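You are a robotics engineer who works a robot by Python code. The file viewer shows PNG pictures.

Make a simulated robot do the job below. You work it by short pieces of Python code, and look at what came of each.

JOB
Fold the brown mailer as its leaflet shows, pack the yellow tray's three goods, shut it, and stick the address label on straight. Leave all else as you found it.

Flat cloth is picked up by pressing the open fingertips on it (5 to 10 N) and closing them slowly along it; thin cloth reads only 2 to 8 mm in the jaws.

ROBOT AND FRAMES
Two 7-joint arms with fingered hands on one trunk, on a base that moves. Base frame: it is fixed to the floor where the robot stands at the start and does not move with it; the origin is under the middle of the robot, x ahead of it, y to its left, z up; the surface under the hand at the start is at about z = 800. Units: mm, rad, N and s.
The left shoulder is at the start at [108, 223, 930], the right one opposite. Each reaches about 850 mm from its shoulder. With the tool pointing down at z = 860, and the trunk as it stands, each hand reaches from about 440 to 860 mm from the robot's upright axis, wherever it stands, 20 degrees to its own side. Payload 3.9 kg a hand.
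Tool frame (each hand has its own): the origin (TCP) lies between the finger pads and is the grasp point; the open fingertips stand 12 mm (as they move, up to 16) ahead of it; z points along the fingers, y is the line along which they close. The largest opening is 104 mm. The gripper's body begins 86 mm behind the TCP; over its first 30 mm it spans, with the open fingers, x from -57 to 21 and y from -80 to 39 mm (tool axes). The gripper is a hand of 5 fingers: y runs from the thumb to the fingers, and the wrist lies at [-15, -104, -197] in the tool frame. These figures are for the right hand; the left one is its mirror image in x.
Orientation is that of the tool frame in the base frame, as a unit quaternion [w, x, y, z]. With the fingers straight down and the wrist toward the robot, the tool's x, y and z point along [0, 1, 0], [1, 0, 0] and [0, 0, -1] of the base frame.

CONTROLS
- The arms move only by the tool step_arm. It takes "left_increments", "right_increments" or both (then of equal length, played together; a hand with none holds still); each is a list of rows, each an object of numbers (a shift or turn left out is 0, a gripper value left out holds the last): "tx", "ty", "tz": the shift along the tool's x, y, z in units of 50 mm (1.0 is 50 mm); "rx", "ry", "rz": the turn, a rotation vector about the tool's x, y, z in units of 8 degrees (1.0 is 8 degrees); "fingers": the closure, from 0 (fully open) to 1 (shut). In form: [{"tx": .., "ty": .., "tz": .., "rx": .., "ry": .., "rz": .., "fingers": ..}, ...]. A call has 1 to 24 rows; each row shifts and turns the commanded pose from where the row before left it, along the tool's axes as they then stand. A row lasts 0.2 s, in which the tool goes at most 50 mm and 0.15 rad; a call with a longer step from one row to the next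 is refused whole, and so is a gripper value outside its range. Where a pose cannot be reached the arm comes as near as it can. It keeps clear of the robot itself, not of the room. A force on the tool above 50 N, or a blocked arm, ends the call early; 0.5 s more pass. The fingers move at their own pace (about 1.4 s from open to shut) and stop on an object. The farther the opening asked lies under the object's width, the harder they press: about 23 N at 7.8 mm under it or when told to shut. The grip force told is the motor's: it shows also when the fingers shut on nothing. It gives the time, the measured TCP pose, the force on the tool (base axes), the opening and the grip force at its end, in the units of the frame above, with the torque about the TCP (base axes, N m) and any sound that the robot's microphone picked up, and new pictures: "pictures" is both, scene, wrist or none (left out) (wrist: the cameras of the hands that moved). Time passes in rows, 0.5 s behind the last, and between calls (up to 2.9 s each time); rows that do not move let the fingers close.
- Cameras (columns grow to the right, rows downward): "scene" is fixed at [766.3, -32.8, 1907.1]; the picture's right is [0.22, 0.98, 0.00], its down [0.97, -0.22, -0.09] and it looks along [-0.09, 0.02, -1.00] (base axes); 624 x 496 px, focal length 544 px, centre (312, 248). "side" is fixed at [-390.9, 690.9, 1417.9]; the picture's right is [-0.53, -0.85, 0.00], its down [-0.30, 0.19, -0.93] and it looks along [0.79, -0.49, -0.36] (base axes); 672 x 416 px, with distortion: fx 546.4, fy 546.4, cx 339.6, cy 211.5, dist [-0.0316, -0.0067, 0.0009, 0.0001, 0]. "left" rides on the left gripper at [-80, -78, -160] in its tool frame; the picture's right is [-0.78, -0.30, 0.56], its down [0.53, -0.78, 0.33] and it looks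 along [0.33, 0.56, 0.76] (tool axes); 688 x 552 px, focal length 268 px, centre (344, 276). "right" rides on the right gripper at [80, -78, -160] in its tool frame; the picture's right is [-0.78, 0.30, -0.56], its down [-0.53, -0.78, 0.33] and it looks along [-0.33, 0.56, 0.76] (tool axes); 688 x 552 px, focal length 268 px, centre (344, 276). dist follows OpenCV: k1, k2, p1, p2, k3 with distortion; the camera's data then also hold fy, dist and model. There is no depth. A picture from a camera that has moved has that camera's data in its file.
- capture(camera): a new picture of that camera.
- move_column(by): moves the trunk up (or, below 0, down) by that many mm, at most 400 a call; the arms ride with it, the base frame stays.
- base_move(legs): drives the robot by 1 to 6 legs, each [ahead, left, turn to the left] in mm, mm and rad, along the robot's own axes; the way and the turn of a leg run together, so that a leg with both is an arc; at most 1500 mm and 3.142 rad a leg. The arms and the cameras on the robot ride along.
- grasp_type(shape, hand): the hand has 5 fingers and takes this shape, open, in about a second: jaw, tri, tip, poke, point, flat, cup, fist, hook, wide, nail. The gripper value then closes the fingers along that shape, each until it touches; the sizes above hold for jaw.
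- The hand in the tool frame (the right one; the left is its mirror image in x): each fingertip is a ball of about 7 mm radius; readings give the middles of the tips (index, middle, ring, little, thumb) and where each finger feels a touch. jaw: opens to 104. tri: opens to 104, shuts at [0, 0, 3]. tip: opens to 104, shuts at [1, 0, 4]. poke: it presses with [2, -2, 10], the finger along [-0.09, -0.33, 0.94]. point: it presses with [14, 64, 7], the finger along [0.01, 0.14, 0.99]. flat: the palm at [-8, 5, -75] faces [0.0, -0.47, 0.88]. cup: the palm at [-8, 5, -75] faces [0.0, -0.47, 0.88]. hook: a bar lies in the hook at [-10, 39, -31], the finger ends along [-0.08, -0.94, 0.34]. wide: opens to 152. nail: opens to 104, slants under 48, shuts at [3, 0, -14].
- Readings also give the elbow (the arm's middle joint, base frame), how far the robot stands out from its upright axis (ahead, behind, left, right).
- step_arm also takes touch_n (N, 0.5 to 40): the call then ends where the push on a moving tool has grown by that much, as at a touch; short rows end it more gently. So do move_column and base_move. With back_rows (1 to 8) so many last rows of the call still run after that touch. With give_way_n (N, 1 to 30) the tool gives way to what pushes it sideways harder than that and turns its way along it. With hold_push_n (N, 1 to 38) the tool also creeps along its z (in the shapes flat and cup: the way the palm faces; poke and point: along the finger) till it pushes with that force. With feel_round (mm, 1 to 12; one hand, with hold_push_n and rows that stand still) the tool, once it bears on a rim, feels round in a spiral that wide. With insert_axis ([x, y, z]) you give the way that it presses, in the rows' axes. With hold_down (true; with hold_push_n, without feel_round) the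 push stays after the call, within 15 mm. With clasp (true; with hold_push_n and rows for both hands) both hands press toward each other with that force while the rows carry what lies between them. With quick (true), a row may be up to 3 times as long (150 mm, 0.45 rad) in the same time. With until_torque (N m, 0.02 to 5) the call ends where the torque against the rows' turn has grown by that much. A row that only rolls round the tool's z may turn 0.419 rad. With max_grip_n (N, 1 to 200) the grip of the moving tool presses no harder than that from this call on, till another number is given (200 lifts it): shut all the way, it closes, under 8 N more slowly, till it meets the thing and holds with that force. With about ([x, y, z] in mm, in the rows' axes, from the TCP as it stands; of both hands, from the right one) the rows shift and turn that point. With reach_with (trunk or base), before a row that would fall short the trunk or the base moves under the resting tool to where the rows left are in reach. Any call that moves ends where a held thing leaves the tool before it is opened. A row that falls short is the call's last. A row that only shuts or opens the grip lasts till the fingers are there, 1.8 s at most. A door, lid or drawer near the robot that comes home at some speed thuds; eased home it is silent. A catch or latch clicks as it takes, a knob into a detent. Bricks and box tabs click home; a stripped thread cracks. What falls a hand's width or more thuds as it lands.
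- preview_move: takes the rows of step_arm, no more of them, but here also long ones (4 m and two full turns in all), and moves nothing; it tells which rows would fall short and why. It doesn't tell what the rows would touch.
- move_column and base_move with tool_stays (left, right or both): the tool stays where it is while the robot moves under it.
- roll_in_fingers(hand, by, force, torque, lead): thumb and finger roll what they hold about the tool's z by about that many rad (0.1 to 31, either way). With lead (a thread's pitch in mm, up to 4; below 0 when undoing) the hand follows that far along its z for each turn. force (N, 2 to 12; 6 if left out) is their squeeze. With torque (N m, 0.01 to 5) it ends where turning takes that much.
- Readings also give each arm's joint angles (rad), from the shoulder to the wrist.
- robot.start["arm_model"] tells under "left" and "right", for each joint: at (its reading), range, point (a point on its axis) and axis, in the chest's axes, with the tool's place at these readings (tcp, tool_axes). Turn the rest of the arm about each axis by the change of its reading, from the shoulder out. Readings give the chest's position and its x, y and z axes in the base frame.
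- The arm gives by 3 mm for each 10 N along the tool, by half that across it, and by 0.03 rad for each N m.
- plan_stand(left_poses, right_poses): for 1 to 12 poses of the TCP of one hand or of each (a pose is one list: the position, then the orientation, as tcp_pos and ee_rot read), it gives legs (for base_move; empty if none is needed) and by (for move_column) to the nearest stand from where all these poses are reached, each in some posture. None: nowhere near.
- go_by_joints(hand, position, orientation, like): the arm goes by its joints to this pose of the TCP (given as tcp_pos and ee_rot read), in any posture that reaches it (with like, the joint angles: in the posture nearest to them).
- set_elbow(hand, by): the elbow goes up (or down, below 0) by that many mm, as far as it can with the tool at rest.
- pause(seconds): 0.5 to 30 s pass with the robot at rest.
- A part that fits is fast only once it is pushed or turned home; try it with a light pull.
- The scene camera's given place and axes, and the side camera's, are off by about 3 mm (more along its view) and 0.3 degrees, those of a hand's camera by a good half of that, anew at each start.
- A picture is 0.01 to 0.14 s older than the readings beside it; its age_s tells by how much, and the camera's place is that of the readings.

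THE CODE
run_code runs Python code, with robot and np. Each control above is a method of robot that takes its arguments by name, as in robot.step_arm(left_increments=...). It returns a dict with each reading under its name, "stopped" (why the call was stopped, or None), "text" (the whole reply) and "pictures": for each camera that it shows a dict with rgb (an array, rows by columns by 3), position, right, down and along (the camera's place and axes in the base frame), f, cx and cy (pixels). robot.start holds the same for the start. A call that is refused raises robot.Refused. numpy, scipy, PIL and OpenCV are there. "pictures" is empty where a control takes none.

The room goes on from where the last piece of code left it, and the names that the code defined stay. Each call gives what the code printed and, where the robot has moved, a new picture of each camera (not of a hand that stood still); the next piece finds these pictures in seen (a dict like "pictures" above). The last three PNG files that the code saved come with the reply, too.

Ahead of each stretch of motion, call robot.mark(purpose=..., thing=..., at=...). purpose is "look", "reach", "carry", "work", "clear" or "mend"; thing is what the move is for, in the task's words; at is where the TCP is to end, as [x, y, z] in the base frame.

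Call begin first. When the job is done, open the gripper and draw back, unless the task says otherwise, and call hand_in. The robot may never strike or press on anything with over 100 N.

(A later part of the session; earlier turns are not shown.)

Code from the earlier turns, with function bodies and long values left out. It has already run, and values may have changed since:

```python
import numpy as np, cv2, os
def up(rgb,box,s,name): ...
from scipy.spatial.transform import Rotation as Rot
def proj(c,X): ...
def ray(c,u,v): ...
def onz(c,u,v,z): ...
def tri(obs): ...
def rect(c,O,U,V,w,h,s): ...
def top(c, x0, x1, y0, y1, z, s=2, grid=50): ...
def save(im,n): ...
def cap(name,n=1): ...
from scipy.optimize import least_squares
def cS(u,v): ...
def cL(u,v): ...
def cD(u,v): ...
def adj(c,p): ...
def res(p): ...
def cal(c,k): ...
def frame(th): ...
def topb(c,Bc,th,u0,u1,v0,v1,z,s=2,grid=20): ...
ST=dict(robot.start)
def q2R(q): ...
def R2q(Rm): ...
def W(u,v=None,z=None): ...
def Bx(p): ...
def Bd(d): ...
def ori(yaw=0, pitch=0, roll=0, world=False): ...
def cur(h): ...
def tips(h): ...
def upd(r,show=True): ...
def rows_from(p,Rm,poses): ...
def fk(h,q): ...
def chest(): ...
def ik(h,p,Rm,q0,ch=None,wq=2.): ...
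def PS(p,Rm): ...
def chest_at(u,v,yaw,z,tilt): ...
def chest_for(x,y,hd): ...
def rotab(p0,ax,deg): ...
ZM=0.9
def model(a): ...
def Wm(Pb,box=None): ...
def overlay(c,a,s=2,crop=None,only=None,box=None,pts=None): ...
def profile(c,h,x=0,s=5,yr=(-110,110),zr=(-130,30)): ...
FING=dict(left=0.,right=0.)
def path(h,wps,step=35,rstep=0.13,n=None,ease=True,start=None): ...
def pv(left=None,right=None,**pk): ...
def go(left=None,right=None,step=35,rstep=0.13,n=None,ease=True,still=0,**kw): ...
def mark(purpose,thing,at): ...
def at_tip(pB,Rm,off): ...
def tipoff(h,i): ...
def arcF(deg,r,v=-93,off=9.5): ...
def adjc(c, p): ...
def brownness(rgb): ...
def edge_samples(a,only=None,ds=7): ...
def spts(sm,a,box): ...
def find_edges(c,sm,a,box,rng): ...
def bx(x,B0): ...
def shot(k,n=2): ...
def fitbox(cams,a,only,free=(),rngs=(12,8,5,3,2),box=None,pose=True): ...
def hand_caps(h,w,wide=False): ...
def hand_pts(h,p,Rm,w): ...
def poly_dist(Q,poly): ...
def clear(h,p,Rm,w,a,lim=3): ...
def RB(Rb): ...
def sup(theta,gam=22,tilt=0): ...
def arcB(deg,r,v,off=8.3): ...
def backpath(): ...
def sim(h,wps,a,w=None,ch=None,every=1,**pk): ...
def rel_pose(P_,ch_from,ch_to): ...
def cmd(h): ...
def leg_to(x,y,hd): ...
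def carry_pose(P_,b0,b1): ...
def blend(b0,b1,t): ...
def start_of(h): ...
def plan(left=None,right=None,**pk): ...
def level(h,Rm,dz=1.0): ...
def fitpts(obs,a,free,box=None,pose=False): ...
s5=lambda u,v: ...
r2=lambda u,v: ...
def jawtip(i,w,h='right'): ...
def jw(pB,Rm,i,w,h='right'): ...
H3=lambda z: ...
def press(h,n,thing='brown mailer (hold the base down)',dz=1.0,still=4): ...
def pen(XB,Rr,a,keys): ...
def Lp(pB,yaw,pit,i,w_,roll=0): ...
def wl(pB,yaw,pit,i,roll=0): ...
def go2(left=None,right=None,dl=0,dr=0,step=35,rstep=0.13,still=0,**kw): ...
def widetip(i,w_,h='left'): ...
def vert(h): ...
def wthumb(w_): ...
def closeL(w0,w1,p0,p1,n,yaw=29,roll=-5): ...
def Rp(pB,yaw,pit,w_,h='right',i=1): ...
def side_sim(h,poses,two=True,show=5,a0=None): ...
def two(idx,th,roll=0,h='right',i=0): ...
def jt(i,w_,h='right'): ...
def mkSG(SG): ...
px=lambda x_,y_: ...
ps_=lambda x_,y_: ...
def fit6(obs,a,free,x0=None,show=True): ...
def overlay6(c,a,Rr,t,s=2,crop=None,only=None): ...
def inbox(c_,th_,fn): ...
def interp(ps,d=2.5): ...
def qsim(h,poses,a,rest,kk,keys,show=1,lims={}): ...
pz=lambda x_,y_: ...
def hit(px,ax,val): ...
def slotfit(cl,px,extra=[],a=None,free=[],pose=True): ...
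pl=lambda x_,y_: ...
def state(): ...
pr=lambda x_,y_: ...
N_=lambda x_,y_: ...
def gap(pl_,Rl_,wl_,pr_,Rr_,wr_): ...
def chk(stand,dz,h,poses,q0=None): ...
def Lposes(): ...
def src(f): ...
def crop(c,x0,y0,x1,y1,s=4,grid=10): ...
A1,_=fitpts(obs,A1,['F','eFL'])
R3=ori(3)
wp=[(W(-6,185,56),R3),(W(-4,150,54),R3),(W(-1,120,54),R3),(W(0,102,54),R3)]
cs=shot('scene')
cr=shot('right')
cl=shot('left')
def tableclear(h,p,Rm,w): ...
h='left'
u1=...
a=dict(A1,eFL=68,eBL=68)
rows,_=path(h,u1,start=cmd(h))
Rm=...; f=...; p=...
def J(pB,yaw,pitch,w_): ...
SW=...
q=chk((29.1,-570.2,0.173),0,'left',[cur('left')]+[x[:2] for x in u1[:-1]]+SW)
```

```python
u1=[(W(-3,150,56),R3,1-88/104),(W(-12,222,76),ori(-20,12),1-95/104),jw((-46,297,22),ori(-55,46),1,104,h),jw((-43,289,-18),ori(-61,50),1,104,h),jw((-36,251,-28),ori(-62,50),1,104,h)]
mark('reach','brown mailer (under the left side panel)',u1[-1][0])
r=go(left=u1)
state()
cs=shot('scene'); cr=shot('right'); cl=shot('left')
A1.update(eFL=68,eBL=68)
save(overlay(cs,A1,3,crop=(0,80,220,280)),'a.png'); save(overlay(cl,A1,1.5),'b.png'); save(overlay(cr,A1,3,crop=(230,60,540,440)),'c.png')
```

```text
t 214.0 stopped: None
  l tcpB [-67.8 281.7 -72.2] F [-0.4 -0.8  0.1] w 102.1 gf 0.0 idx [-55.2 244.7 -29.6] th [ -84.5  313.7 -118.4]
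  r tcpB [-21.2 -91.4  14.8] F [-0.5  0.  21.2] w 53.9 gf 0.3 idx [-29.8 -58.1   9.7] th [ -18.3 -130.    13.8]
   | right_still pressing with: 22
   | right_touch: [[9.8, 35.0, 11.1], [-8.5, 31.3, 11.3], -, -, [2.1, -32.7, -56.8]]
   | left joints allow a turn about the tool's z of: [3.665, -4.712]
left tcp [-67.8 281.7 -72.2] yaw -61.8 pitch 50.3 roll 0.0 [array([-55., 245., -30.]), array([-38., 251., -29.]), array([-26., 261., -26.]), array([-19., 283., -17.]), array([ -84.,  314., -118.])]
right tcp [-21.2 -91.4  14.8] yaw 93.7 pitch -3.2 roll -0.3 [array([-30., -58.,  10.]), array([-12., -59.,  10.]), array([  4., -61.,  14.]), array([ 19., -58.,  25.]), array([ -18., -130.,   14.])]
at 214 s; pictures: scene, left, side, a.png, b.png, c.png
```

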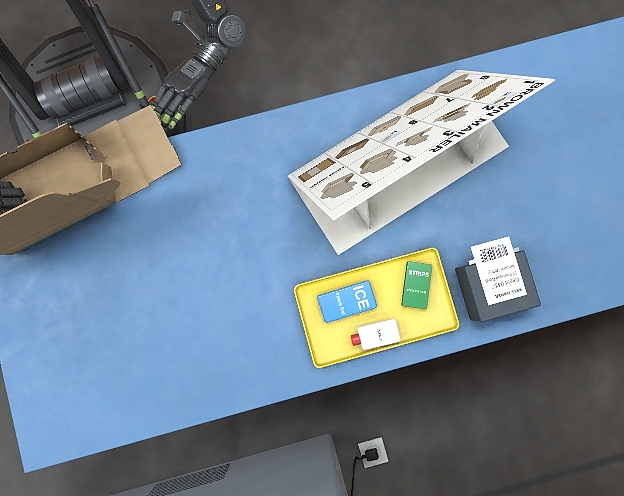

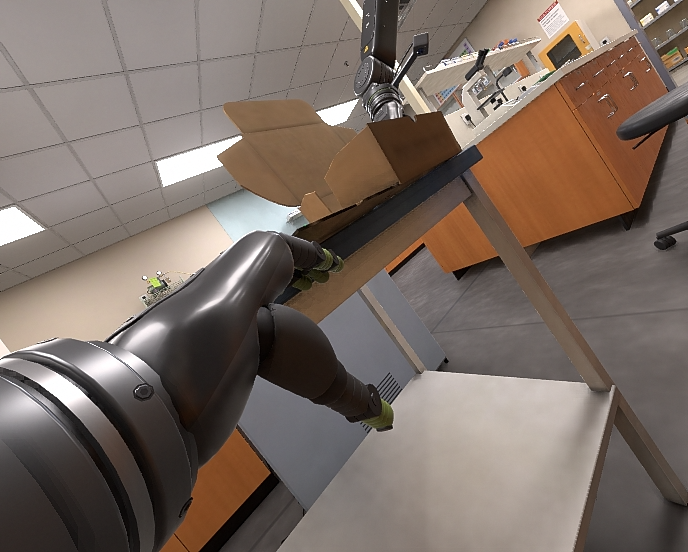

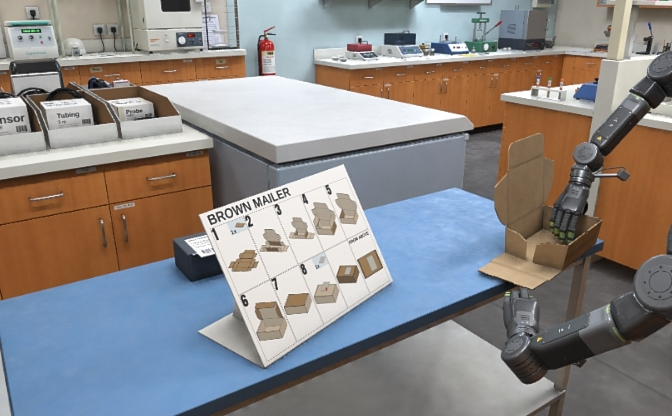

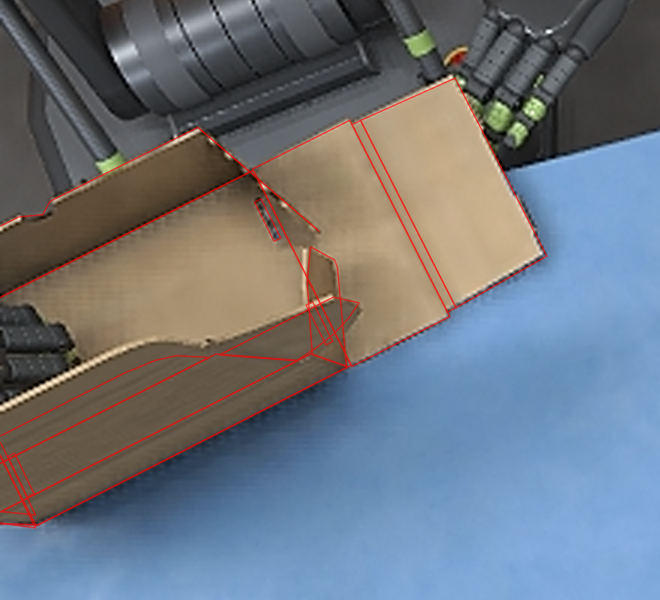

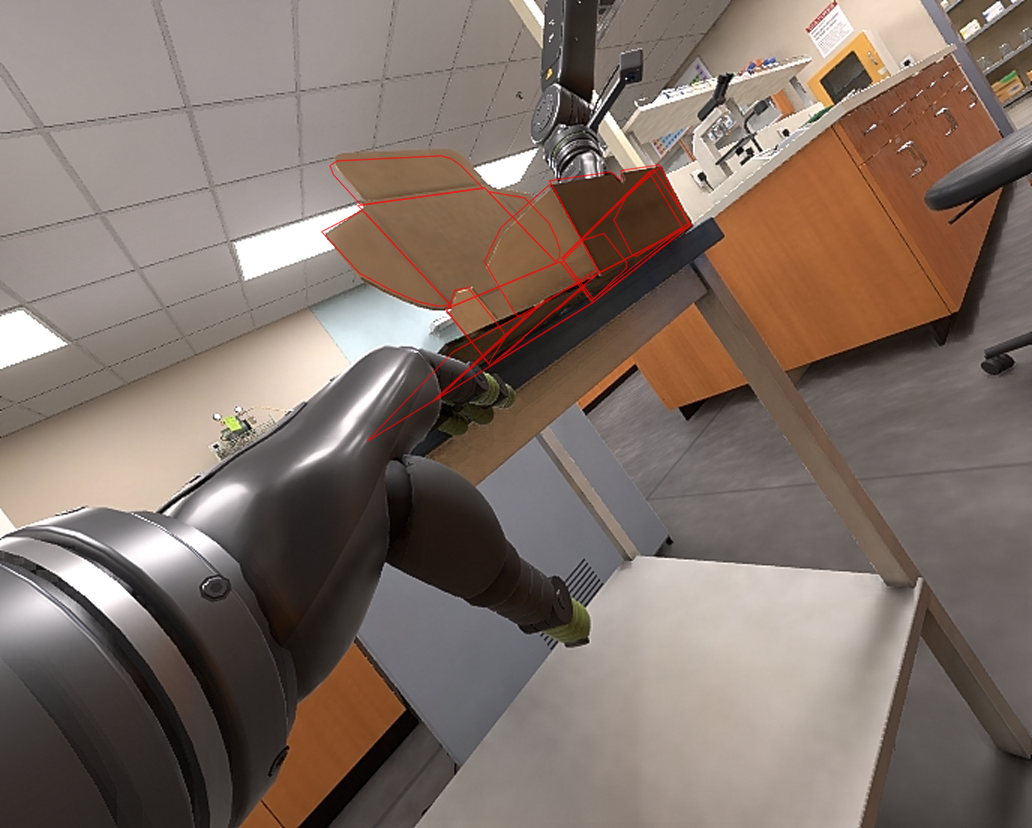

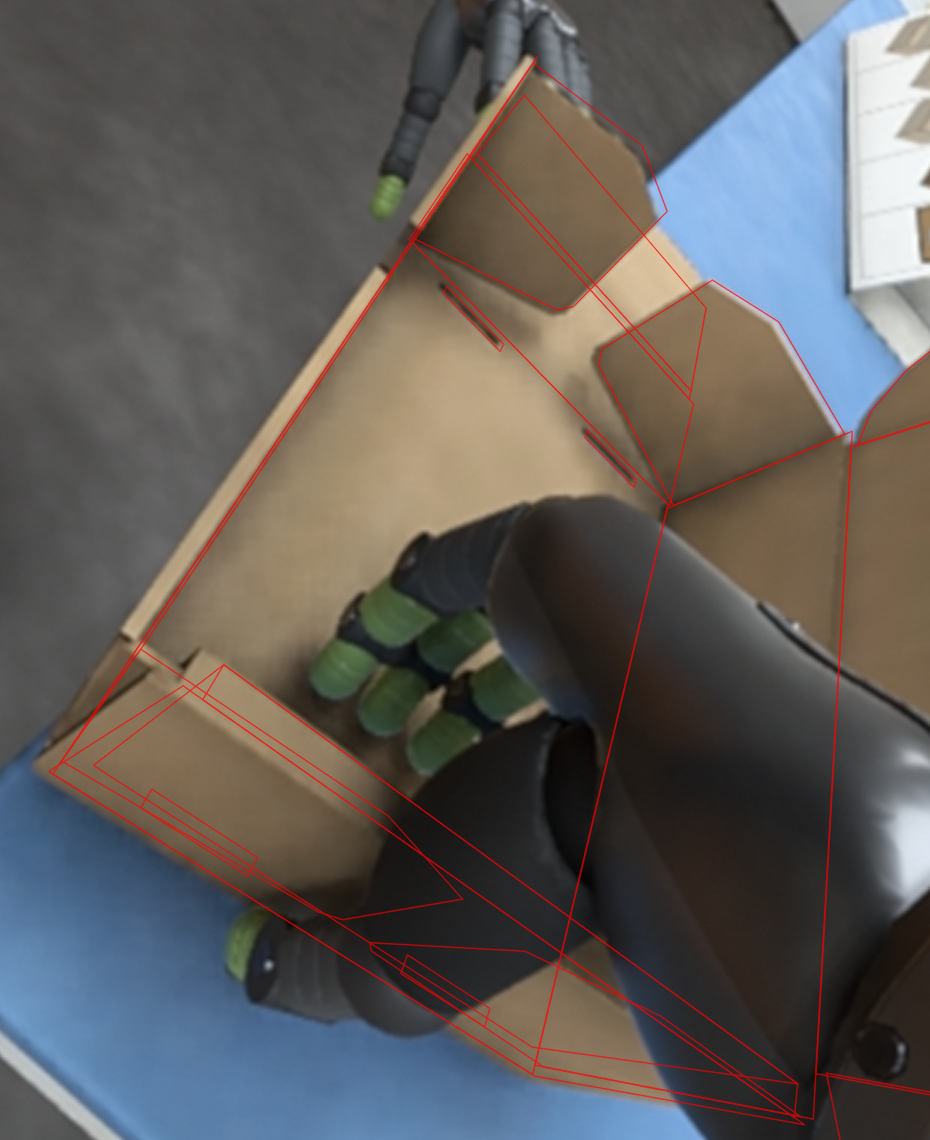

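```python
cv=lambda P_:(P_[0],P_[1],1-P_[2]/104)
wp=[cv(P_) for P_ in SW[1:6]]
mark('work','brown mailer (raise the left side wall)',wp[-1][0])
r=go(left=wp,step=22)
state()
cs=shot('scene'); cr=shot('right'); cl=shot('left')
a=dict(A1,eFL=80,eBL=80,oL=79,iL=76)
save(overlay(cs,a,3,crop=(0,80,220,280)),'a.png'); save(overlay(cl,a,1.5),'b.png'); save(overlay(cr,a,3,crop=(300,20,600,300)),'c.png')
```

```text
t 217.4 stopped: None
  l tcpB [-16.9 115.2  84. ] F [0.5 0.3 1.7] w 57.4 gf 0.0 idx [-23.   86.9 107.3] th [-17.1 138.7  55.6]
  r tcpB [-21.1 -90.9  15.2] F [-2.1  0.  22.3] w 53.9 gf 0.5 idx [-29.7 -57.5  10.2] th [ -18.3 -129.4   14.2]
   | left_touch: [-, -, -, -, [-4.0, -41.4, 12.0]]
   | right_still pressing with: 22
   | right_touch: [[9.5, 35.2, 11.5], [-8.4, 31.0, 11.3], -, -, [2.0, -31.6, -57.3]]
   | left joints allow a turn about the tool's z of: [6.283, -1.047]
left tcp [-16.9 115.2  84. ] yaw -89.8 pitch 45.7 roll -0.2 [array([-23.,  87., 107.]), array([ -5.,  87., 107.]), array([ 11.,  89., 110.]), array([ 24.,  97., 120.]), array([-17., 139.,  56.])]
right tcp [-21.1 -90.9  15.2] yaw 93.6 pitch -3.1 roll -0.2 [array([-30., -58.,  10.]), array([-12., -58.,  11.]), array([  4., -61.,  14.]), array([ 19., -58.,  26.]), array([ -18., -129.,   14.])]
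at 217 s; pictures: scene, left, side, a.png, b.png, c.png
```

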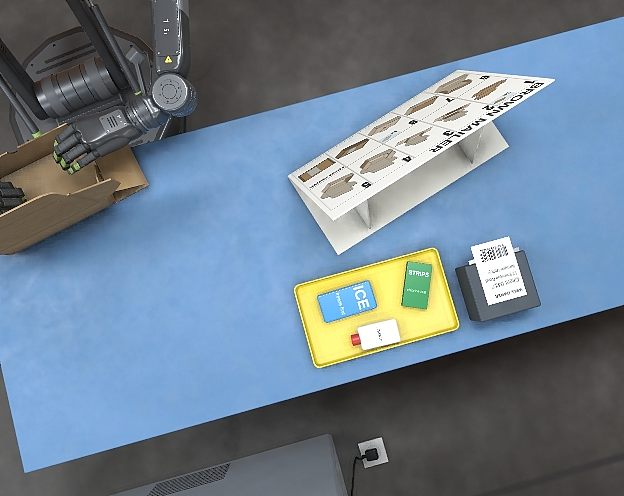

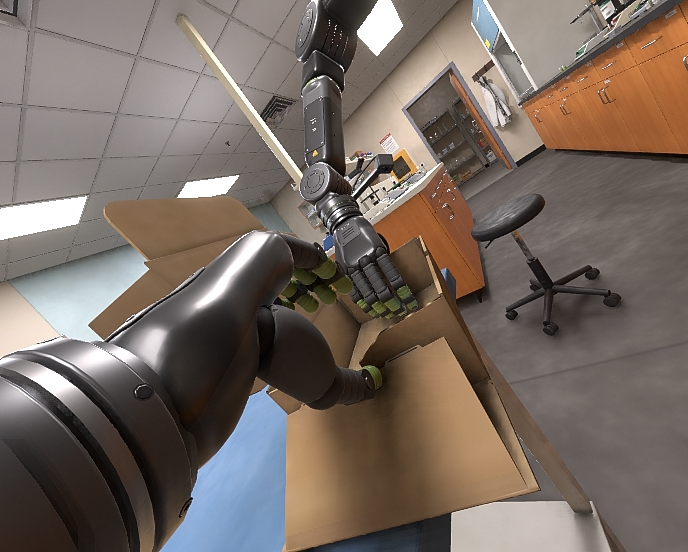

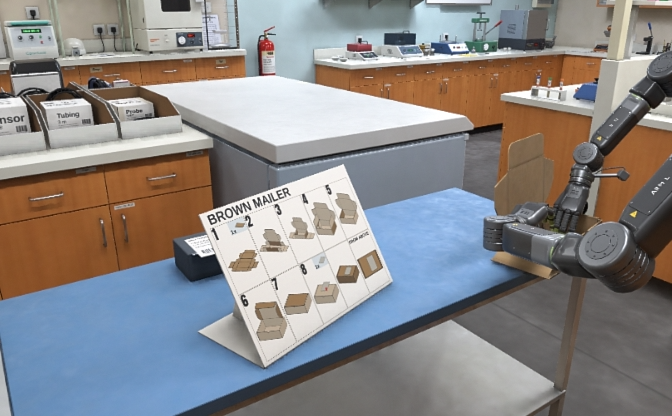

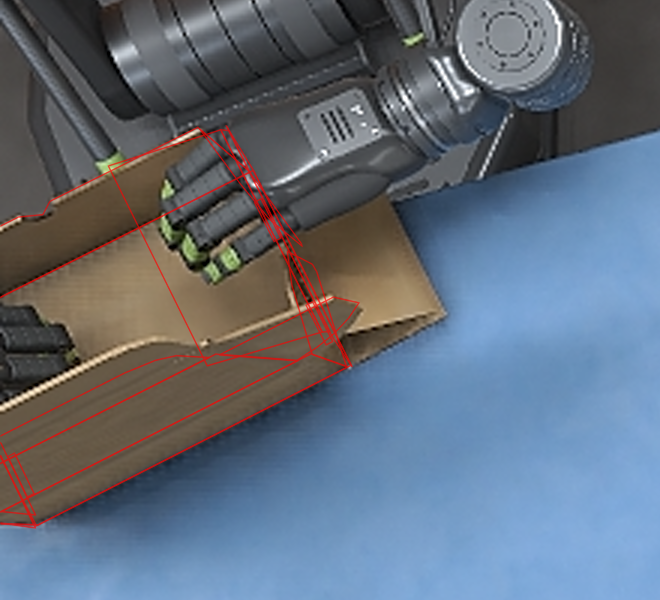

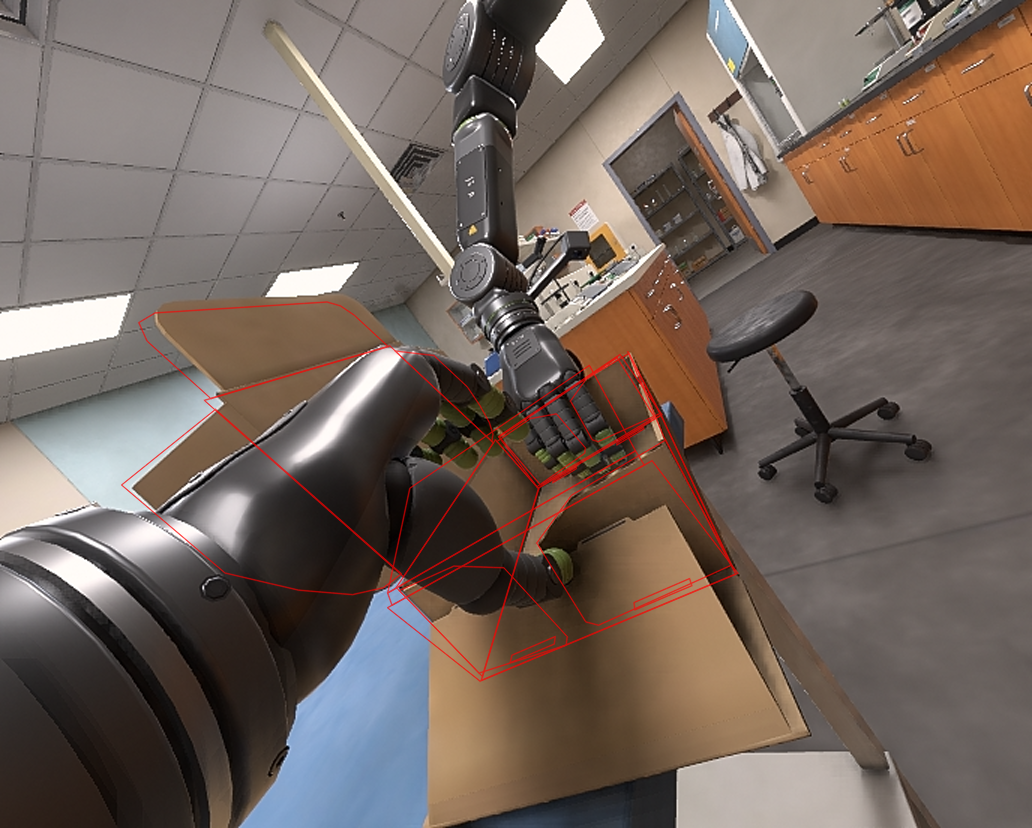

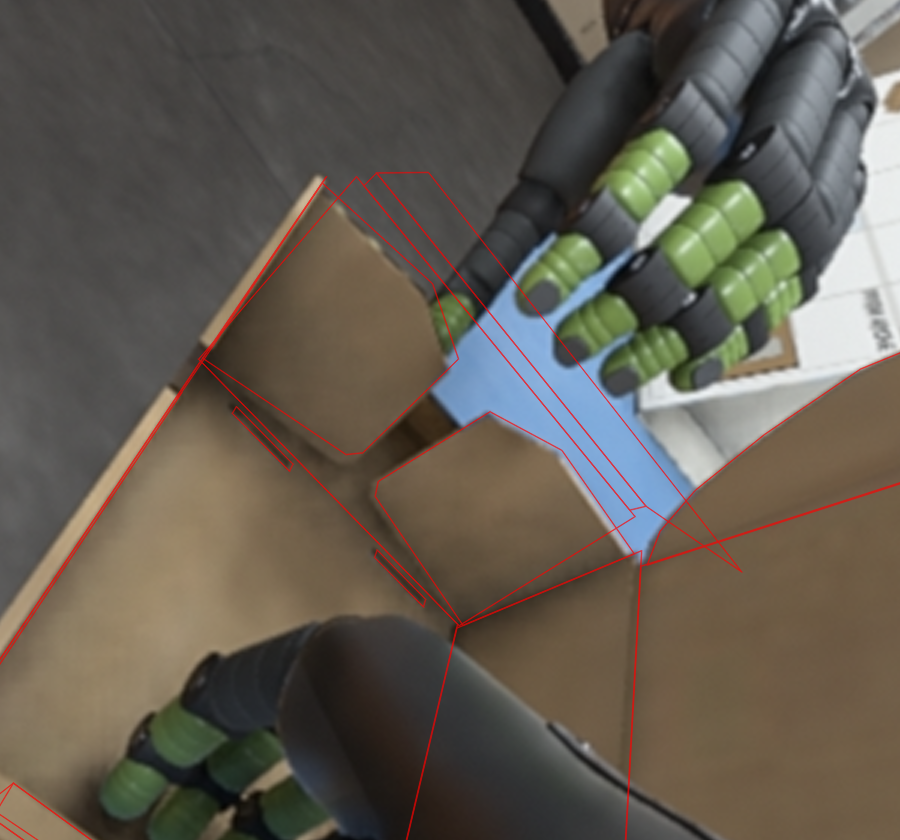

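```python
print(r['text'])
cd=shot('side')
obs=[(cl,'oL',(-77.5,192),np.array([539.,490.])),(cl,'iL',(-70.7,269.3),np.array([444.,338.])),(cl,'iL',(-74,198.5),np.array([526.,484.])),(cs,'oL',(77.5,192),np.array([148.,185.])),(cl,'eFL',(-131.6,187.5),np.array([359.,365.]))]
a,_=fitpts(obs,dict(A1,oL=8,iL=140,sL=70,eFL=75),['oL','iL','sL','eFL'])
save(overlay(cl,a,3,crop=(240,220,600,552)),'a.png'); save(overlay(cs,a,5,crop=(40,110,180,230)),'b.png'); save(overlay(cr,a,3,crop=(300,20,600,300)),'c.png')
```

```text
t: 217.4
left_tcp_pos: [401.6, -397.8, 884.4]
left_ee_rot: [0.385, 0.913, 0.122, 0.05]
left_contact_force: [0.4, 0.4, 1.7]
left_moment: [0.08, 0.04, -0.01]
left_grip_width: 57.4
left_finger_force: 0.0
left_shape: jaw
left_fingertips: [[-6.2, 36.4, 4.0], [11.3, 35.7, 4.1], [28.0, 37.1, 0.6], [41.1, 38.9, -12.4], [-0.1, -36.8, 3.0]]
left_touch: [-, -, -, -, [-4.0, -41.4, 12.0]]
left_joint angles: [0.321, 0.623, -0.593, 1.395, -0.918, 1.11, 1.431]
left_elbow: [72.1, -147.5, 1021.6]
right_tcp_pos: [451.2, -597.9, 815.6]
right_ee_rot: [0.006, -0.162, 0.986, -0.026]
right_contact_force: [-2.0, -0.5, 22.3]
right_still pressing with: 22
right_moment: [0.68, 0.39, 0.06]
right_grip_width: 53.9
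right_finger_force: 0.5
right_shape: jaw
right_fingertips: [[6.5, 34.1, 3.2], [-11.0, 32.1, 2.7], [-27.4, 28.6, -0.4], [-42.4, 30.2, -11.8], [-0.4, -38.5, 3.1]]
right_touch: [[9.5, 35.2, 11.5], [-8.4, 31.0, 11.3], -, -, [2.0, -31.6, -57.3]]
right_joint angles: [1.548, 0.424, -2.45, 1.447, -0.38, 0.447, 1.461]
right_elbow: [397.0, -852.6, 1250.2]
left joints allow a turn about the tool's z of: [6.283, -1.047]
trunk travel left (down, up): [-386.0, 5.0]
robot x, y, heading: [29.2, -570.2, 0.173]
stands out: [481.0, 305.0, 484.0, 424.0]
chest position: [0.3, -569.7, 1271.2]
chest axes: [[0.9847, 0.174, 0.0005], [-0.174, 0.9847, -0.0009], [-0.0006, 0.0008, 1.0]]
{'F': 83.2, 'B': 86.0, 'eBR': 90.0, 'eFR': 90.0, 'oR': 90.0, 'eBL': 68.0, 'iR': 181.0, 'eFL': 76.8, 'sR': 88.0, 'lid': -6.0, 'wL': 3.5, 'oL': 5.1, 'iL': 140.0, 'sL': 74.3} [ 447.9 -504.6  800.4] 15.1 [ 1.5 -0.6 -1.1  1.4 -0.6  0.   0.8 -0.1 -0.9  0.1]
at 217 s; pictures: a.png, b.png, c.png
```

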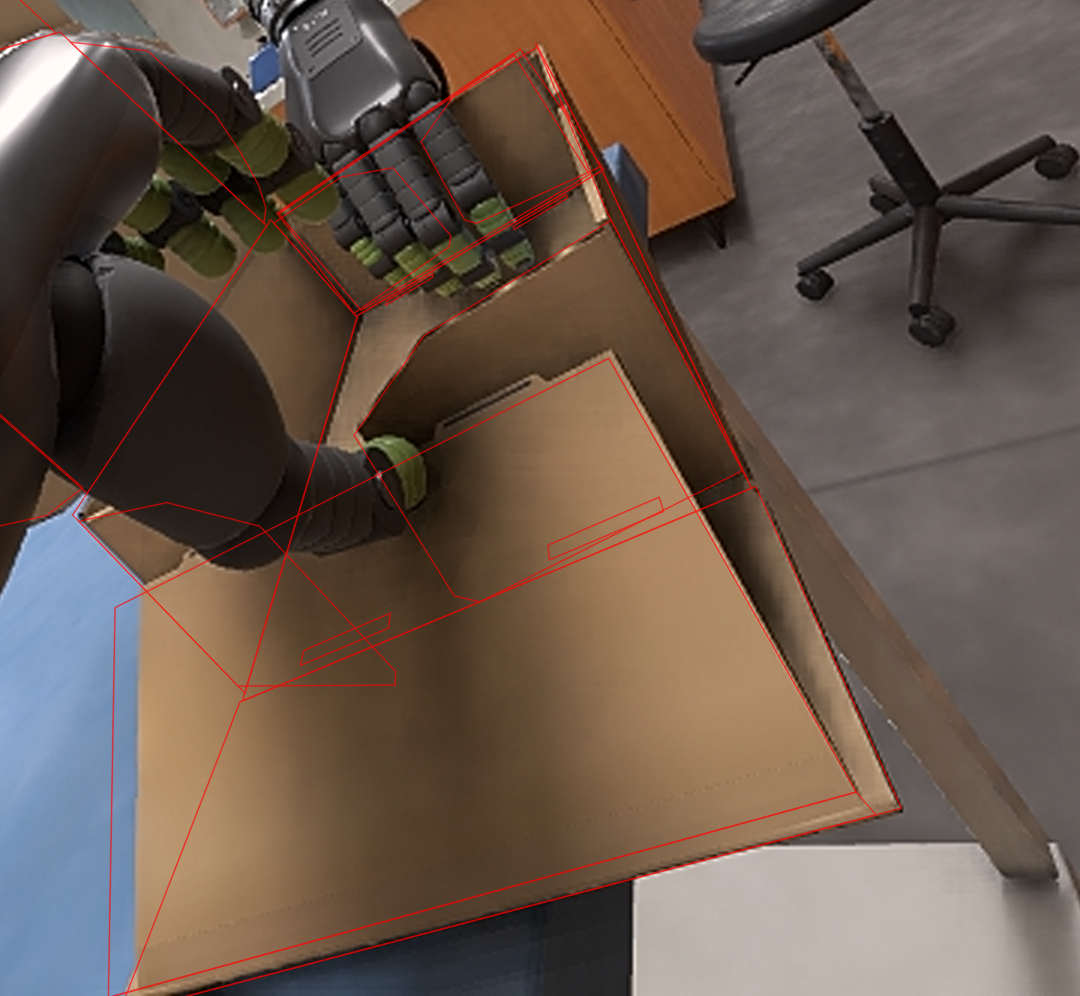

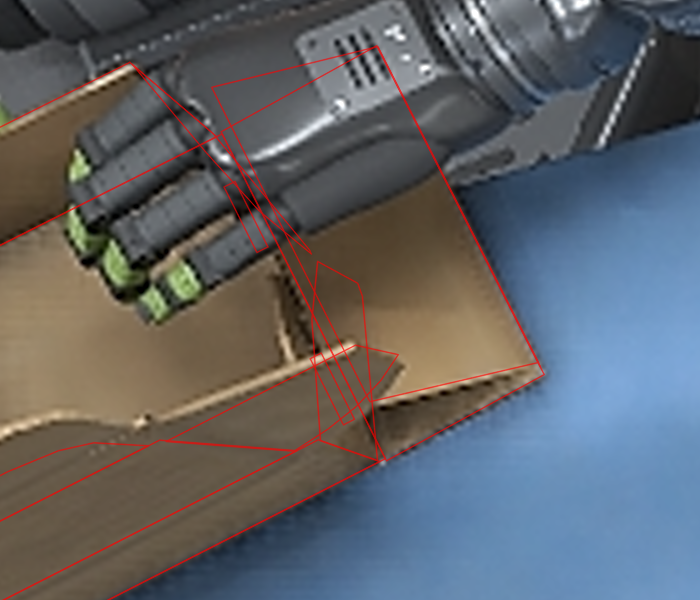

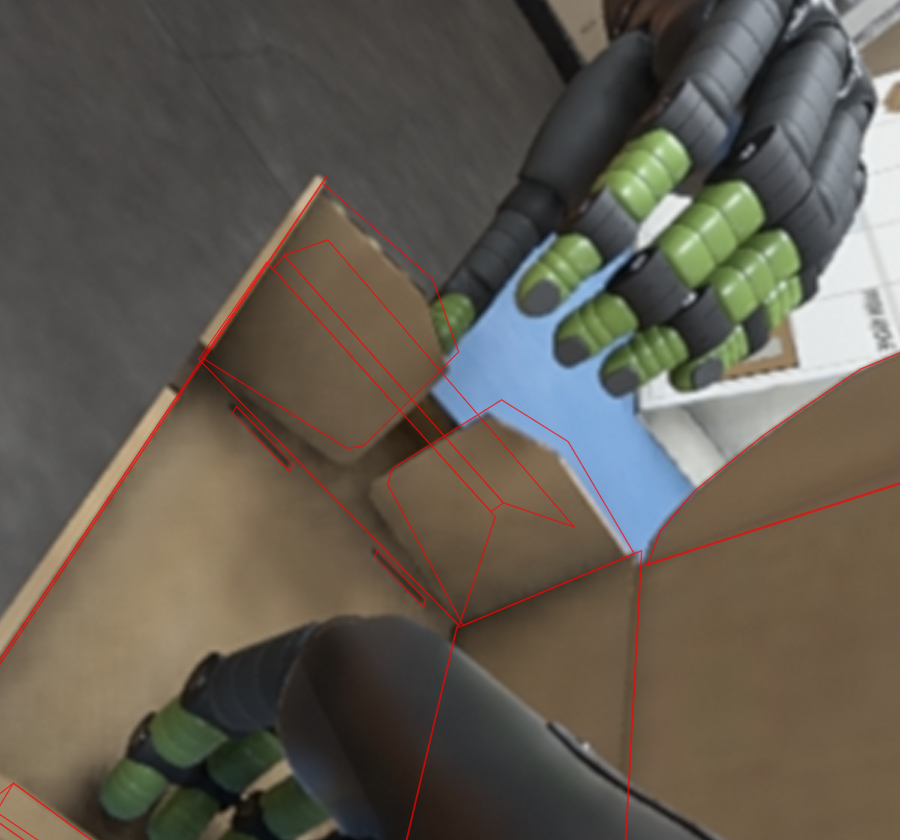

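```python
def PT(a,k,u,v,off): return (model(a)[1][k]@np.array([u,v,ZM+off,1]))[:3]
def AA(o,phi): return dict(A1,oL=o,iL=phi-o,sL=(phi-o)*.53)
for o,phi in((5,145),(6,140),(8,152),(8,156),(16,157),(20,155),(24,153),(28,150),(31,148),(36,146),(45,142),(60,145),(79,155)):
    a=AA(o,phi); print(o,phi,'tab',PT(a,'iL',-40,272.5,0)[1:].round(),'corner',PT(a,'iL',-70,269.3,0)[1:].round(),'finger',PT(a,'iL',0,198.5+52,-8)[1:].round(),'thumb',PT(a,'oL',0,118+60,-9)[1:].round())
for e in (70,80,90):
    a=dict(A1,eFL=e,eBL=e)
    print(e,'front top',[PT(a,'eFL',-uu,vv,0).round() for uu,vv in((147.5,115.5),(144.6,162.5),(131.6,187.5),(79.5,183))],'\n  back',[PT(a,'eBL',uu,vv,0).round() for uu,vv in((147.5,115.5),(144.6,162.5),(131.6,187.5),(79.5,183))])
print([ (v,round(float(least_squares(lambda u:W(u[0],v,0)[0]-(402.6-0.0461*(W(u[0],v,0)[1]+675.4)),[0]).x[0]))) for v in(118,150,180,220,260,300,400)])
```

```text
5 145 tab [132.  56.] corner [135.  54.] finger [155.  50.] thumb [179.  -3.]
6 140 tab [136.  63.] corner [139.  60.] finger [158.  55.] thumb [179.  -2.]
8 152 tab [127.  52.] corner [129.  51.] finger [150.  49.] thumb [179.   0.]
8 156 tab [124.  48.] corner [127.  46.] finger [147.  46.] thumb [179.   0.]
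16 157 tab [121.  57.] corner [124.  55.] finger [144.  55.] thumb [178.   9.]
20 155 tab [120.  64.] corner [123.  63.] finger [144.  62.] thumb [177.  13.]
24 153 tab [119.  71.] corner [122.  70.] finger [143.  68.] thumb [176.  17.]
28 150 tab [119.  79.] corner [122.  78.] finger [142.  75.] thumb [175.  21.]
31 148 tab [118.  85.] corner [121.  83.] finger [141.  80.] thumb [174.  24.]
36 146 tab [116.  92.] corner [119.  90.] finger [139.  87.] thumb [172.  29.]
45 142 tab [111. 105.] corner [114. 103.] finger [134.  98.] thumb [167.  37.]
60 145 tab [ 93. 114.] corner [ 95. 112.] finger [115. 108.] thumb [156.  48.]
79 155 tab [ 62. 110.] corner [ 65. 109.] finger [ 85. 108.] thumb [138.  58.]
70 front top [array([-85., 116.,  71.]), array([-41., 132.,  74.]), array([-16., 140.,  64.]), array([-14., 139.,  11.])] 
  back [array([ 81., 115.,  72.]), array([ 37., 132.,  72.]), array([ 13., 140.,  61.]), array([ 13., 139.,   8.])]
80 front top [array([-85., 116.,  71.]), array([-39., 124.,  74.]), array([-13., 128.,  64.]), array([-11., 127.,  12.])] 
  back [array([ 81., 115.,  72.]), array([ 35., 124.,  72.]), array([ 10., 128.,  61.]), array([ 10., 127.,   9.])]
90 front top [array([-85., 116.,  71.]), array([-38., 116.,  74.]), array([-12., 116.,  64.]), array([-10., 116.,  12.])] 
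  back [array([ 81., 115.,  72.]), array([ 34., 116.,  72.]), array([  9., 116.,  61.]), array([  9., 116.,   9.])]
[(118, -28), (150, -21), (180, -15), (220, -6), (260, 3), (300, 12), (400, 34)]
at 217 s; pictures: none, as the robot has not moved
```

```python
def two2(fv,tv,yaw,uf,i=0,h='left'):
    """finger tip (v,z), thumb tip (v,z), yaw fixed, finger's u"""
    def f(x):
        Rb=np.array([Bd(c_) for c_ in ori(yaw,x[0]).T]).T
        return (Rb@(jt(i,x[1],h)-jt(4,x[1],h)))[1:]-(np.array(fv,float)-np.array(tv,float))
    s=least_squares(f,[45,55],bounds=([-80,0],[85,104])); Rm=ori(yaw,s.x[0])
    return (W(uf,fv[0],fv[1])-Rm@jt(i,s.x[1],h),Rm,s.x[1])
def SAND(o,phi,yaw,uf,d=52,d2=60,i=0):
    a=AA(o,phi); return two2(PT(a,'iL',0,198.5+d,-8)[1:],PT(a,'oL',0,118+d2,-9)[1:],yaw,uf,i)
def desc(P_,h='left'):
    t_=[Bx(P_[0]+P_[1]@jt(i,P_[2],h)).round() for i in (0,1,4)]
    Rb=np.array([Bd(c_) for c_ in P_[1].T]).T
    return t_,'pitch',round(np.degrees(np.arcsin(Rb[2,1]))),'w',round(P_[2])
B1=[two2((150,114),(202,63),-86,-26),two2((212,104),(258,46),-76,-32),two2((232,68),(270,5),-68,-34),two2((196,68),(232,-4),-68,-33),two2((162,58),(200,-13),-68,-32),two2((150,49),(181,-6),-68,-30)]
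B2=[SAND(8,155,-68,-30),SAND(16,157,-68,-30),SAND(23,155,-69,-30),SAND(29,153,-70,-29),SAND(36,148,-73,-28),SAND(46,143,-78,-26)]
B3=[SAND(60,146,-85,-25),SW[5]]
for P_ in B1+B2+B3: print(desc(P_),tableclear('left',*P_))
p0=cur('left')+(57.4,)
side_sim('left',interp([p0]+B1+B2+B3,3),show=6,a0=[5,74,66])
q=chk((29.1,-570.2,0.173),0,'left',[cur('left')]+B1+B2+B3)
```

```text
([array([-26., 150., 114.]), array([ -9., 151., 114.]), array([-24., 202.,  63.])], 'pitch', 45, 'w', 58) ('th', 57.9)
([array([-32., 212., 104.]), array([-16., 216., 104.]), array([-37., 258.,  46.])], 'pitch', 52, 'w', 59) ('th', 53.5)
([array([-34., 232.,  68.]), array([-18., 239.,  68.]), array([-43., 270.,   5.])], 'pitch', 59, 'w', 59) ('th', 40.0)
([array([-33., 196.,  68.]), array([-17., 202.,  68.]), array([-41., 232.,  -4.])], 'pitch', 64, 'w', 66) ('th', 29.6)
([array([-32., 162.,  58.]), array([-16., 168.,  58.]), array([-41., 200., -13.])], 'pitch', 62, 'w', 66) ('th', 22.5)
([array([-30., 150.,  49.]), array([-14., 157.,  49.]), array([-36., 181.,  -6.])], 'pitch', 61, 'w', 48) ('th', 13.8)
([array([-30., 148.,  47.]), array([-14., 155.,  47.]), array([-36., 179.,   0.])], 'pitch', 57, 'w', 41) ('th', 13.2)
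([array([-30., 144.,  55.]), array([-14., 151.,  56.]), array([-37., 178.,   9.])], 'pitch', 55, 'w', 43) ('th', 16.4)
([array([-30., 142.,  66.]), array([-14., 148.,  66.]), array([-37., 177.,  16.])], 'pitch', 56, 'w', 46) ('th', 19.7)
([array([-29., 139.,  74.]), array([-13., 146.,  74.]), array([-35., 175.,  22.])], 'pitch', 56, 'w', 48) ('th', 22.6)
([array([-28., 137.,  85.]), array([-12., 143.,  85.]), array([-32., 172.,  29.])], 'pitch', 59, 'w', 51) ('th', 26.1)
([array([-26., 132.,  98.]), array([ -9., 136.,  98.]), array([-27., 166.,  38.])], 'pitch', 61, 'w', 54) ('th', 32.2)
([array([-25., 115., 107.]), array([ -8., 116., 107.]), array([-23., 156.,  48.])], 'pitch', 56, 'w', 56) ('th', 41.7)
([array([-25.,  86., 108.]), array([ -8.,  86., 108.]), array([-19., 137.,  56.])], 'pitch', 46, 'w', 58) ('th', 49.2)
0 [ 90. 108.] [142.  57.] o 6 i 142 {'th/iL': (-0.4, 263)}
6 [108. 110.] [160.  60.] o 7 i 129 {'th/iL': (-0.4, 251)}
12 [127. 112.] [178.  62.] o 20 i 106 {'th/iL': (-0.7, 228)}
18 [145. 114.] [197.  64.] o 32 i 47 {'th/iL': (-0.2, 219)}
24 [164. 113.] [214.  61.] o 30 i 21 {'th/iL': (-0.1, 230)}
30 [183. 110.] [231.  56.] o 22 i 20 {'th/iL': (-0.1, 243)}
36 [203. 107.] [248.  51.] o 17 i 18 {'th/iL': (-0.1, 257)}
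42 [219.  99.] [261.  41.] o 12 i 15 {'th/iL': (-0.0, 266)}
48 [229.  84.] [266.  24.] o 7 i 10 {'th/iL': (-0.0, 267)}
54 [238.  69.] [271.   6.] o 3 i 6 {'th/iL': (-0.0, 271)}
60 [220.  69.] [252.   2.] o 2 i 4 {'th/iL': (-0.0, 251)}
66 [202.  68.] [233.  -3.] o 3 i 7 {'thB/iL': (-0.0, 280)}
72 [184.  63.] [215.  -8.] o 7 i 11 {'thB/iL': (-0.0, 278)}
78 [166.  57.] [197. -11.] o 11 i 15 {'thB/iL': (0.2, 271)}
84 [155.  48.] [180.  -1.] o 5 i 39 {'th/oL': (-2.4, 180), 'thP/sL': (-1.0, 200), 'th/sL': (-0.1, 187), 'thB/iL': (-0.4, 257), 'thP/iL': (-1.0, 194), 'th/iL': (0.0, 194), 'palm/iL': (-0.2, 285)}
90 [147.  70.] [177.  20.] o 24 i 21 {'th/oL': (-3.2, 180), 'thB/iL': (0.1, 258), 'palm/iL': (0.1, 285)}
96 [140.  91.] [171.  34.] o 40 i -7 {'th/oL': (-0.1, 179), 'thB/iL': (-0.6, 274), 'palm/iL': (-0.7, 285)}
102 [128. 102.] [163.  43.] o 51 i -14 {'th/oL': (-0.4, 179), 'palm/iL': (-0.1, 284)}
108 [113. 108.] [155.  50.] o 61 i -15 {'th/oL': (-0.5, 179), 'palm/iL': (0.0, 285)}
114 [ 95. 108.] [144.  55.] o 73 i -20 {'th/oL': (-0.6, 177), 'palm/iL': (-0.5, 285)}
117 [ 86. 108.] [138.  57.] o 79 i -20 {'th/oL': (-0.3, 177), 'palm/iL': (-0.2, 285)}
  l 0 0.0 [ 0.3  0.6 -0.6  1.4 -0.9  1.1  1.4] elbow [  68. -147. 1018.] wrist [ 360. -187.  947.]
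  l 1 0.0 [ 0.2  0.7 -0.5  1.4 -0.8  1.1  1.4] elbow [  32. -119. 1034.] wrist [ 324. -131.  956.]
  l 2 0.0 [ 0.   0.8 -0.3  1.4 -0.7  1.2  1.2] elbow [ -18. -123. 1029.] wrist [261. -83. 916.]
  l 3 0.0 [-0.   0.6 -0.2  1.2 -0.6  1.3  1. ] elbow [ -27. -155. 1004.] wrist [223. -81. 850.]
  l 4 0.0 [-0.   0.5 -0.2  1.1 -0.6  1.3  1. ] elbow [ -15. -179.  987.] wrist [ 234. -116.  828.]
  l 5 0.0 [-0.   0.5 -0.3  1.2 -0.6  1.2  1. ] elbow [ -13. -191.  981.] wrist [ 243. -148.  825.]
  l 6 0.0 [-0.   0.5 -0.3  1.2 -0.6  1.2  1. ] elbow [ -10. -195.  978.] wrist [ 251. -162.  827.]
  l 7 0.0 [-0.   0.5 -0.3  1.3 -0.7  1.1  1. ] elbow [ -16. -186.  984.] wrist [ 252. -165.  844.]
  l 8 0.0 [-0.   0.6 -0.3  1.4 -0.7  1.   1.1] elbow [ -23. -176.  990.] wrist [ 252. -168.  864.]
  l 9 0.0 [-0.   0.6 -0.3  1.4 -0.7  1.   1.1] elbow [ -21. -174.  991.] wrist [ 256. -167.  869.]
  l 10 0.0 [-0.   0.6 -0.3  1.4 -0.7  1.   1.1] elbow [ -18. -172.  992.] wrist [ 261. -167.  873.]
  l 11 0.0 [ 0.   0.6 -0.3  1.3 -0.7  1.1  1.1] elbow [  -4. -174.  990.] wrist [ 274. -162.  870.]
  l 12 0.0 [ 0.1  0.5 -0.4  1.3 -0.7  1.2  1.1] elbow [  18. -173.  991.] wrist [ 296. -158.  873.]
  l 13 0.0 [ 0.2  0.6 -0.5  1.3 -0.8  1.2  1.2] elbow [  43. -159. 1003.] wrist [ 329. -163.  905.]
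  l 14 0.0 [ 0.3  0.6 -0.6  1.4 -0.9  1.1  1.4] elbow [  67. -147. 1018.] wrist [ 358. -188.  947.]
at 217 s; pictures: none, as the robot has not moved
```

```python
B1[0]=two2((150,116),(202,65),-86,-26); B1[1]=two2((214,110),(260,52),-76,-32)
a0={k:v for k,v in A1.items() if k!='sL'}; a0.update(oL=5,iL=140)
a=qsim('left',interp([p0]+B1,3),a0,{'oL':6,'iL':74},{'oL':1,'iL':.5},['oL','sL','iL'],show=4,lims={'oL':(0,16),'iL':(-10,185)})
print()
a=qsim('left',interp(B1[-1:]+B2+B3,3),a,{'oL':6,'iL':76},{'oL':1,'iL':.5},['oL','sL','iL'],show=3,lims={'oL':(0,92),'iL':(-10,185)})
```

```text
0 57 {'oL': 10, 'iL': 141} {'th/iL': -0.2}
4 57 {'oL': 9, 'iL': 134} {'th/iL': -0.2}
8 57 {'oL': 11, 'iL': 123} {'th/iL': -0.2}
12 58 {'oL': 14, 'iL': 109} {'th/iL': -0.2}
16 58 {'oL': 15, 'iL': 92} {'th/iL': -0.1}
20 58 {'oL': 10, 'iL': 81} {'th/iL': -0.0}
24 58 {'oL': 6, 'iL': 74} {'th/iL': -0.0}
28 58 {'oL': 6, 'iL': 74} {}
32 58 {'oL': 6, 'iL': 74} {}
36 59 {'oL': 6, 'iL': 74} {}
40 59 {'oL': 6, 'iL': 74} {}
44 59 {'oL': 6, 'iL': 74} {}
48 59 {'oL': 6, 'iL': 74} {}
52 59 {'oL': 6, 'iL': 74} {}
56 59 {'oL': 6, 'iL': 74} {}
60 61 {'oL': 6, 'iL': 74} {}
64 63 {'oL': 8, 'iL': 77} {'idx/iL': -0.0}
68 66 {'oL': 12, 'iL': 84} {'idx/iL': -0.0}
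72 66 {'oL': 16, 'iL': 98} {'idx/iL': -0.1}
76 66 {'oL': 12, 'iL': 116} {'idx/iL': -0.2}
80 62 {'oL': 8, 'iL': 131} {'idx/iL': -0.2}
84 48 {'oL': 5, 'iL': 143} {'idx/iL': -0.2}

0 46 {'oL': 5, 'iL': 144} {'th/oL': -0.0, 'idx/iL': -0.2}
3 42 {'oL': 13, 'iL': 144} {'th/oL': -0.1, 'idx/iL': -0.3}
6 46 {'oL': 24, 'iL': 131} {'th/oL': -0.1, 'idx/iL': -0.2}
9 49 {'oL': 32, 'iL': 119} {'th/oL': -0.1, 'idx/iL': -0.2}
12 52 {'oL': 38, 'iL': 109} {'th/oL': -0.1, 'idx/iL': -0.1}
15 54 {'oL': 44, 'iL': 100} {'th/oL': -0.2, 'idx/iL': -0.1}
18 55 {'oL': 49, 'iL': 94} {'th/oL': -0.2, 'idx/iL': -0.1}
21 56 {'oL': 54, 'iL': 90} {'th/oL': -0.3, 'idx/iL': -0.1}
24 56 {'oL': 60, 'iL': 86} {'th/oL': -0.3, 'idx/iL': -0.0, 'mid/iL': 0.2}
27 57 {'oL': 65, 'iL': 84} {'th/oL': -0.4, 'idx/iL': -0.0, 'mid/iL': -0.0}
30 57 {'oL': 71, 'iL': 81} {'th/oL': -0.4, 'idx/iL': 0.2, 'mid/iL': -0.0}
33 58 {'oL': 77, 'iL': 78} {'th/oL': -0.5, 'mid/iL': -0.0}
34 58 {'oL': 79, 'iL': 77} {'th/oL': -0.5, 'mid/iL': 0.0}
at 217 s; pictures: none, as the robot has not moved
```

```python
def fixw(tv,pitch,yaw,uf,w_=52):
    Rm=ori(yaw,pitch); p=W(0,tv[0],tv[1])-Rm@jt(4,w_,'left'); du=uf-Bx(p+Rm@jt(0,w_,'left'))[0]
    return (p+W(du,0,0)-W(0,0,0),Rm,w_)
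def SANDw(o,phi,yaw,uf,d2,w_=52):
    s=least_squares(lambda d:SAND(o,phi,yaw,uf,d[0],d2)[2]-w_,[55.],diff_step=1e-2); P_=SAND(o,phi,yaw,uf,s.x[0],d2); print(o,phi,'d',s.x.round()); return (P_[0],P_[1],w_)
B1=[fixw((202,66),46,-86,-26,56),fixw((256,56),52,-76,-32),fixw((268,12),55,-68,-34),fixw((232,8),57,-68,-33),fixw((208,-6),55,-68,-32),fixw((190,-7),53,-68,-30)]
B2=[SANDw(9,155,-68,-30,67),SANDw(16,157,-68,-30,66),SANDw(23,155,-69,-30,65),SANDw(29,153,-70,-29,63),SANDw(36,148,-73,-28,61),SANDw(46,143,-78,-26,59)]
for P_ in B1+B2+B3: print(desc(P_),tableclear('left',*P_))
a=qsim('left',interp([p0]+B1,3),a0,{'oL':6,'iL':74},{'oL':1,'iL':.5},['oL','sL','iL'],show=4,lims={'oL':(0,16),'iL':(-10,185)})
print()
a=qsim('left',interp(B1[-1:]+B2+B3,3),a,{'oL':6,'iL':76},{'oL':1,'iL':.5},['oL','sL','iL'],show=3,lims={'oL':(0,92),'iL':(-10,185)})
```

```text
9 155 d [60.]
16 157 d [59.]
23 155 d [57.]
29 153 d [56.]
36 148 d [53.]
46 143 d [49.]
([array([-26., 152., 117.]), array([ -9., 153., 117.]), array([-23., 202.,  66.])], 'pitch', 46, 'w', 56) ('th', 60.8)
([array([-32., 214., 108.]), array([-16., 218., 108.]), array([-36., 256.,  56.])], 'pitch', 52, 'w', 52) ('th', 60.8)
([array([-34., 230.,  66.]), array([-18., 236.,  67.]), array([-43., 268.,  12.])], 'pitch', 55, 'w', 52) ('th', 41.2)
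([array([-33., 195.,  64.]), array([-17., 202.,  64.]), array([-41., 232.,   8.])], 'pitch', 57, 'w', 52) ('th', 31.0)
([array([-32., 170.,  48.]), array([-16., 176.,  49.]), array([-41., 208.,  -6.])], 'pitch', 55, 'w', 52) ('th', 24.4)
([array([-30., 150.,  46.]), array([-14., 156.,  46.]), array([-40., 190.,  -7.])], 'pitch', 53, 'w', 52) ('th', 19.3)
([array([-30., 141.,  51.]), array([-14., 147.,  52.]), array([-42., 186.,   2.])], 'pitch', 48, 'w', 52) ('th', 20.3)
([array([-30., 138.,  58.]), array([-14., 145.,  58.]), array([-42., 184.,  10.])], 'pitch', 46, 'w', 52) ('th', 22.5)
([array([-30., 137.,  68.]), array([-14., 144.,  68.]), array([-40., 181.,  18.])], 'pitch', 49, 'w', 52) ('th', 24.4)
([array([-29., 136.,  76.]), array([-13., 142.,  76.]), array([-38., 177.,  24.])], 'pitch', 52, 'w', 52) ('th', 25.6)
([array([-28., 136.,  86.]), array([-12., 142.,  86.]), array([-33., 173.,  29.])], 'pitch', 58, 'w', 52) ('th', 26.9)
([array([-26., 134.,  97.]), array([ -9., 138.,  97.]), array([-27., 165.,  37.])], 'pitch', 63, 'w', 52) ('th', 31.2)
([array([-25., 115., 107.]), array([ -8., 116., 107.]), array([-23., 156.,  48.])], 'pitch', 56, 'w', 56) ('th', 41.7)
([array([-25.,  86., 108.]), array([ -8.,  86., 108.]), array([-19., 137.,  56.])], 'pitch', 46, 'w', 58) ('th', 49.2)
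0 57 {'oL': 10, 'iL': 141} {'th/iL': -0.2}
4 57 {'oL': 9, 'iL': 134} {'th/iL': -0.2}
8 57 {'oL': 11, 'iL': 123} {'th/iL': -0.2}
12 57 {'oL': 14, 'iL': 108} {'th/iL': -0.2}
16 56 {'oL': 15, 'iL': 91} {'th/iL': -0.1}
20 56 {'oL': 10, 'iL': 81} {'th/iL': -0.0}
24 55 {'oL': 6, 'iL': 75} {'th/iL': -0.0}
28 54 {'oL': 6, 'iL': 74} {}
32 54 {'oL': 6, 'iL': 74} {}
36 53 {'oL': 6, 'iL': 74} {}
40 52 {'oL': 6, 'iL': 74} {}
44 52 {'oL': 6, 'iL': 74} {}
48 52 {'oL': 6, 'iL': 74} {}
52 52 {'oL': 6, 'iL': 74} {}
56 52 {'oL': 6, 'iL': 74} {}
60 52 {'oL': 6, 'iL': 74} {}
64 52 {'oL': 10, 'iL': 80} {'idx/iL': -0.0}
68 52 {'oL': 15, 'iL': 92} {'idx/iL': -0.1}
72 52 {'oL': 11, 'iL': 115} {'idx/iL': -0.3}
76 52 {'oL': 4, 'iL': 133} {'idx/iL': -0.3}
80 52 {'oL': 3, 'iL': 143} {'idx/iL': -0.3}
81 52 {'oL': 3, 'iL': 146} {'idx/iL': -0.3}

0 52 {'oL': 4, 'iL': 146} {'idx/iL': -0.2}
3 52 {'oL': 9, 'iL': 145} {'th/oL': -0.0, 'th/sL': -0.0, 'idx/iL': -0.2}
6 52 {'oL': 17, 'iL': 140} {'th/oL': -0.1, 'th/sL': 0.1, 'idx/iL': -0.2}
9 52 {'oL': 26, 'iL': 129} {'th/oL': -0.1, 'idx/iL': -0.2}
12 52 {'oL': 31, 'iL': 121} {'th/oL': -0.1, 'idx/iL': -0.2}
15 52 {'oL': 34, 'iL': 115} {'th/oL': -0.1, 'idx/iL': -0.1}
18 52 {'oL': 38, 'iL': 109} {'th/oL': -0.1, 'idx/iL': -0.1}
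21 52 {'oL': 43, 'iL': 102} {'th/oL': -0.2, 'idx/iL': -0.1}
24 52 {'oL': 47, 'iL': 96} {'th/oL': -0.2, 'idx/iL': -0.1}
27 54 {'oL': 52, 'iL': 92} {'th/oL': -0.2, 'idx/iL': -0.1}
30 55 {'oL': 57, 'iL': 89} {'th/oL': -0.3, 'idx/iL': -0.0}
33 57 {'oL': 61, 'iL': 85} {'th/oL': -0.3, 'idx/iL': -0.0, 'mid/iL': 0.1}
36 57 {'oL': 67, 'iL': 83} {'th/oL': -0.4, 'idx/iL': 0.1, 'mid/iL': -0.0}
39 58 {'oL': 73, 'iL': 80} {'th/oL': -0.4, 'mid/iL': -0.0}
42 58 {'oL': 79, 'iL': 77} {'th/oL': -0.5, 'mid/iL': 0.0}
at 217 s; pictures: none, as the robot has not moved
```

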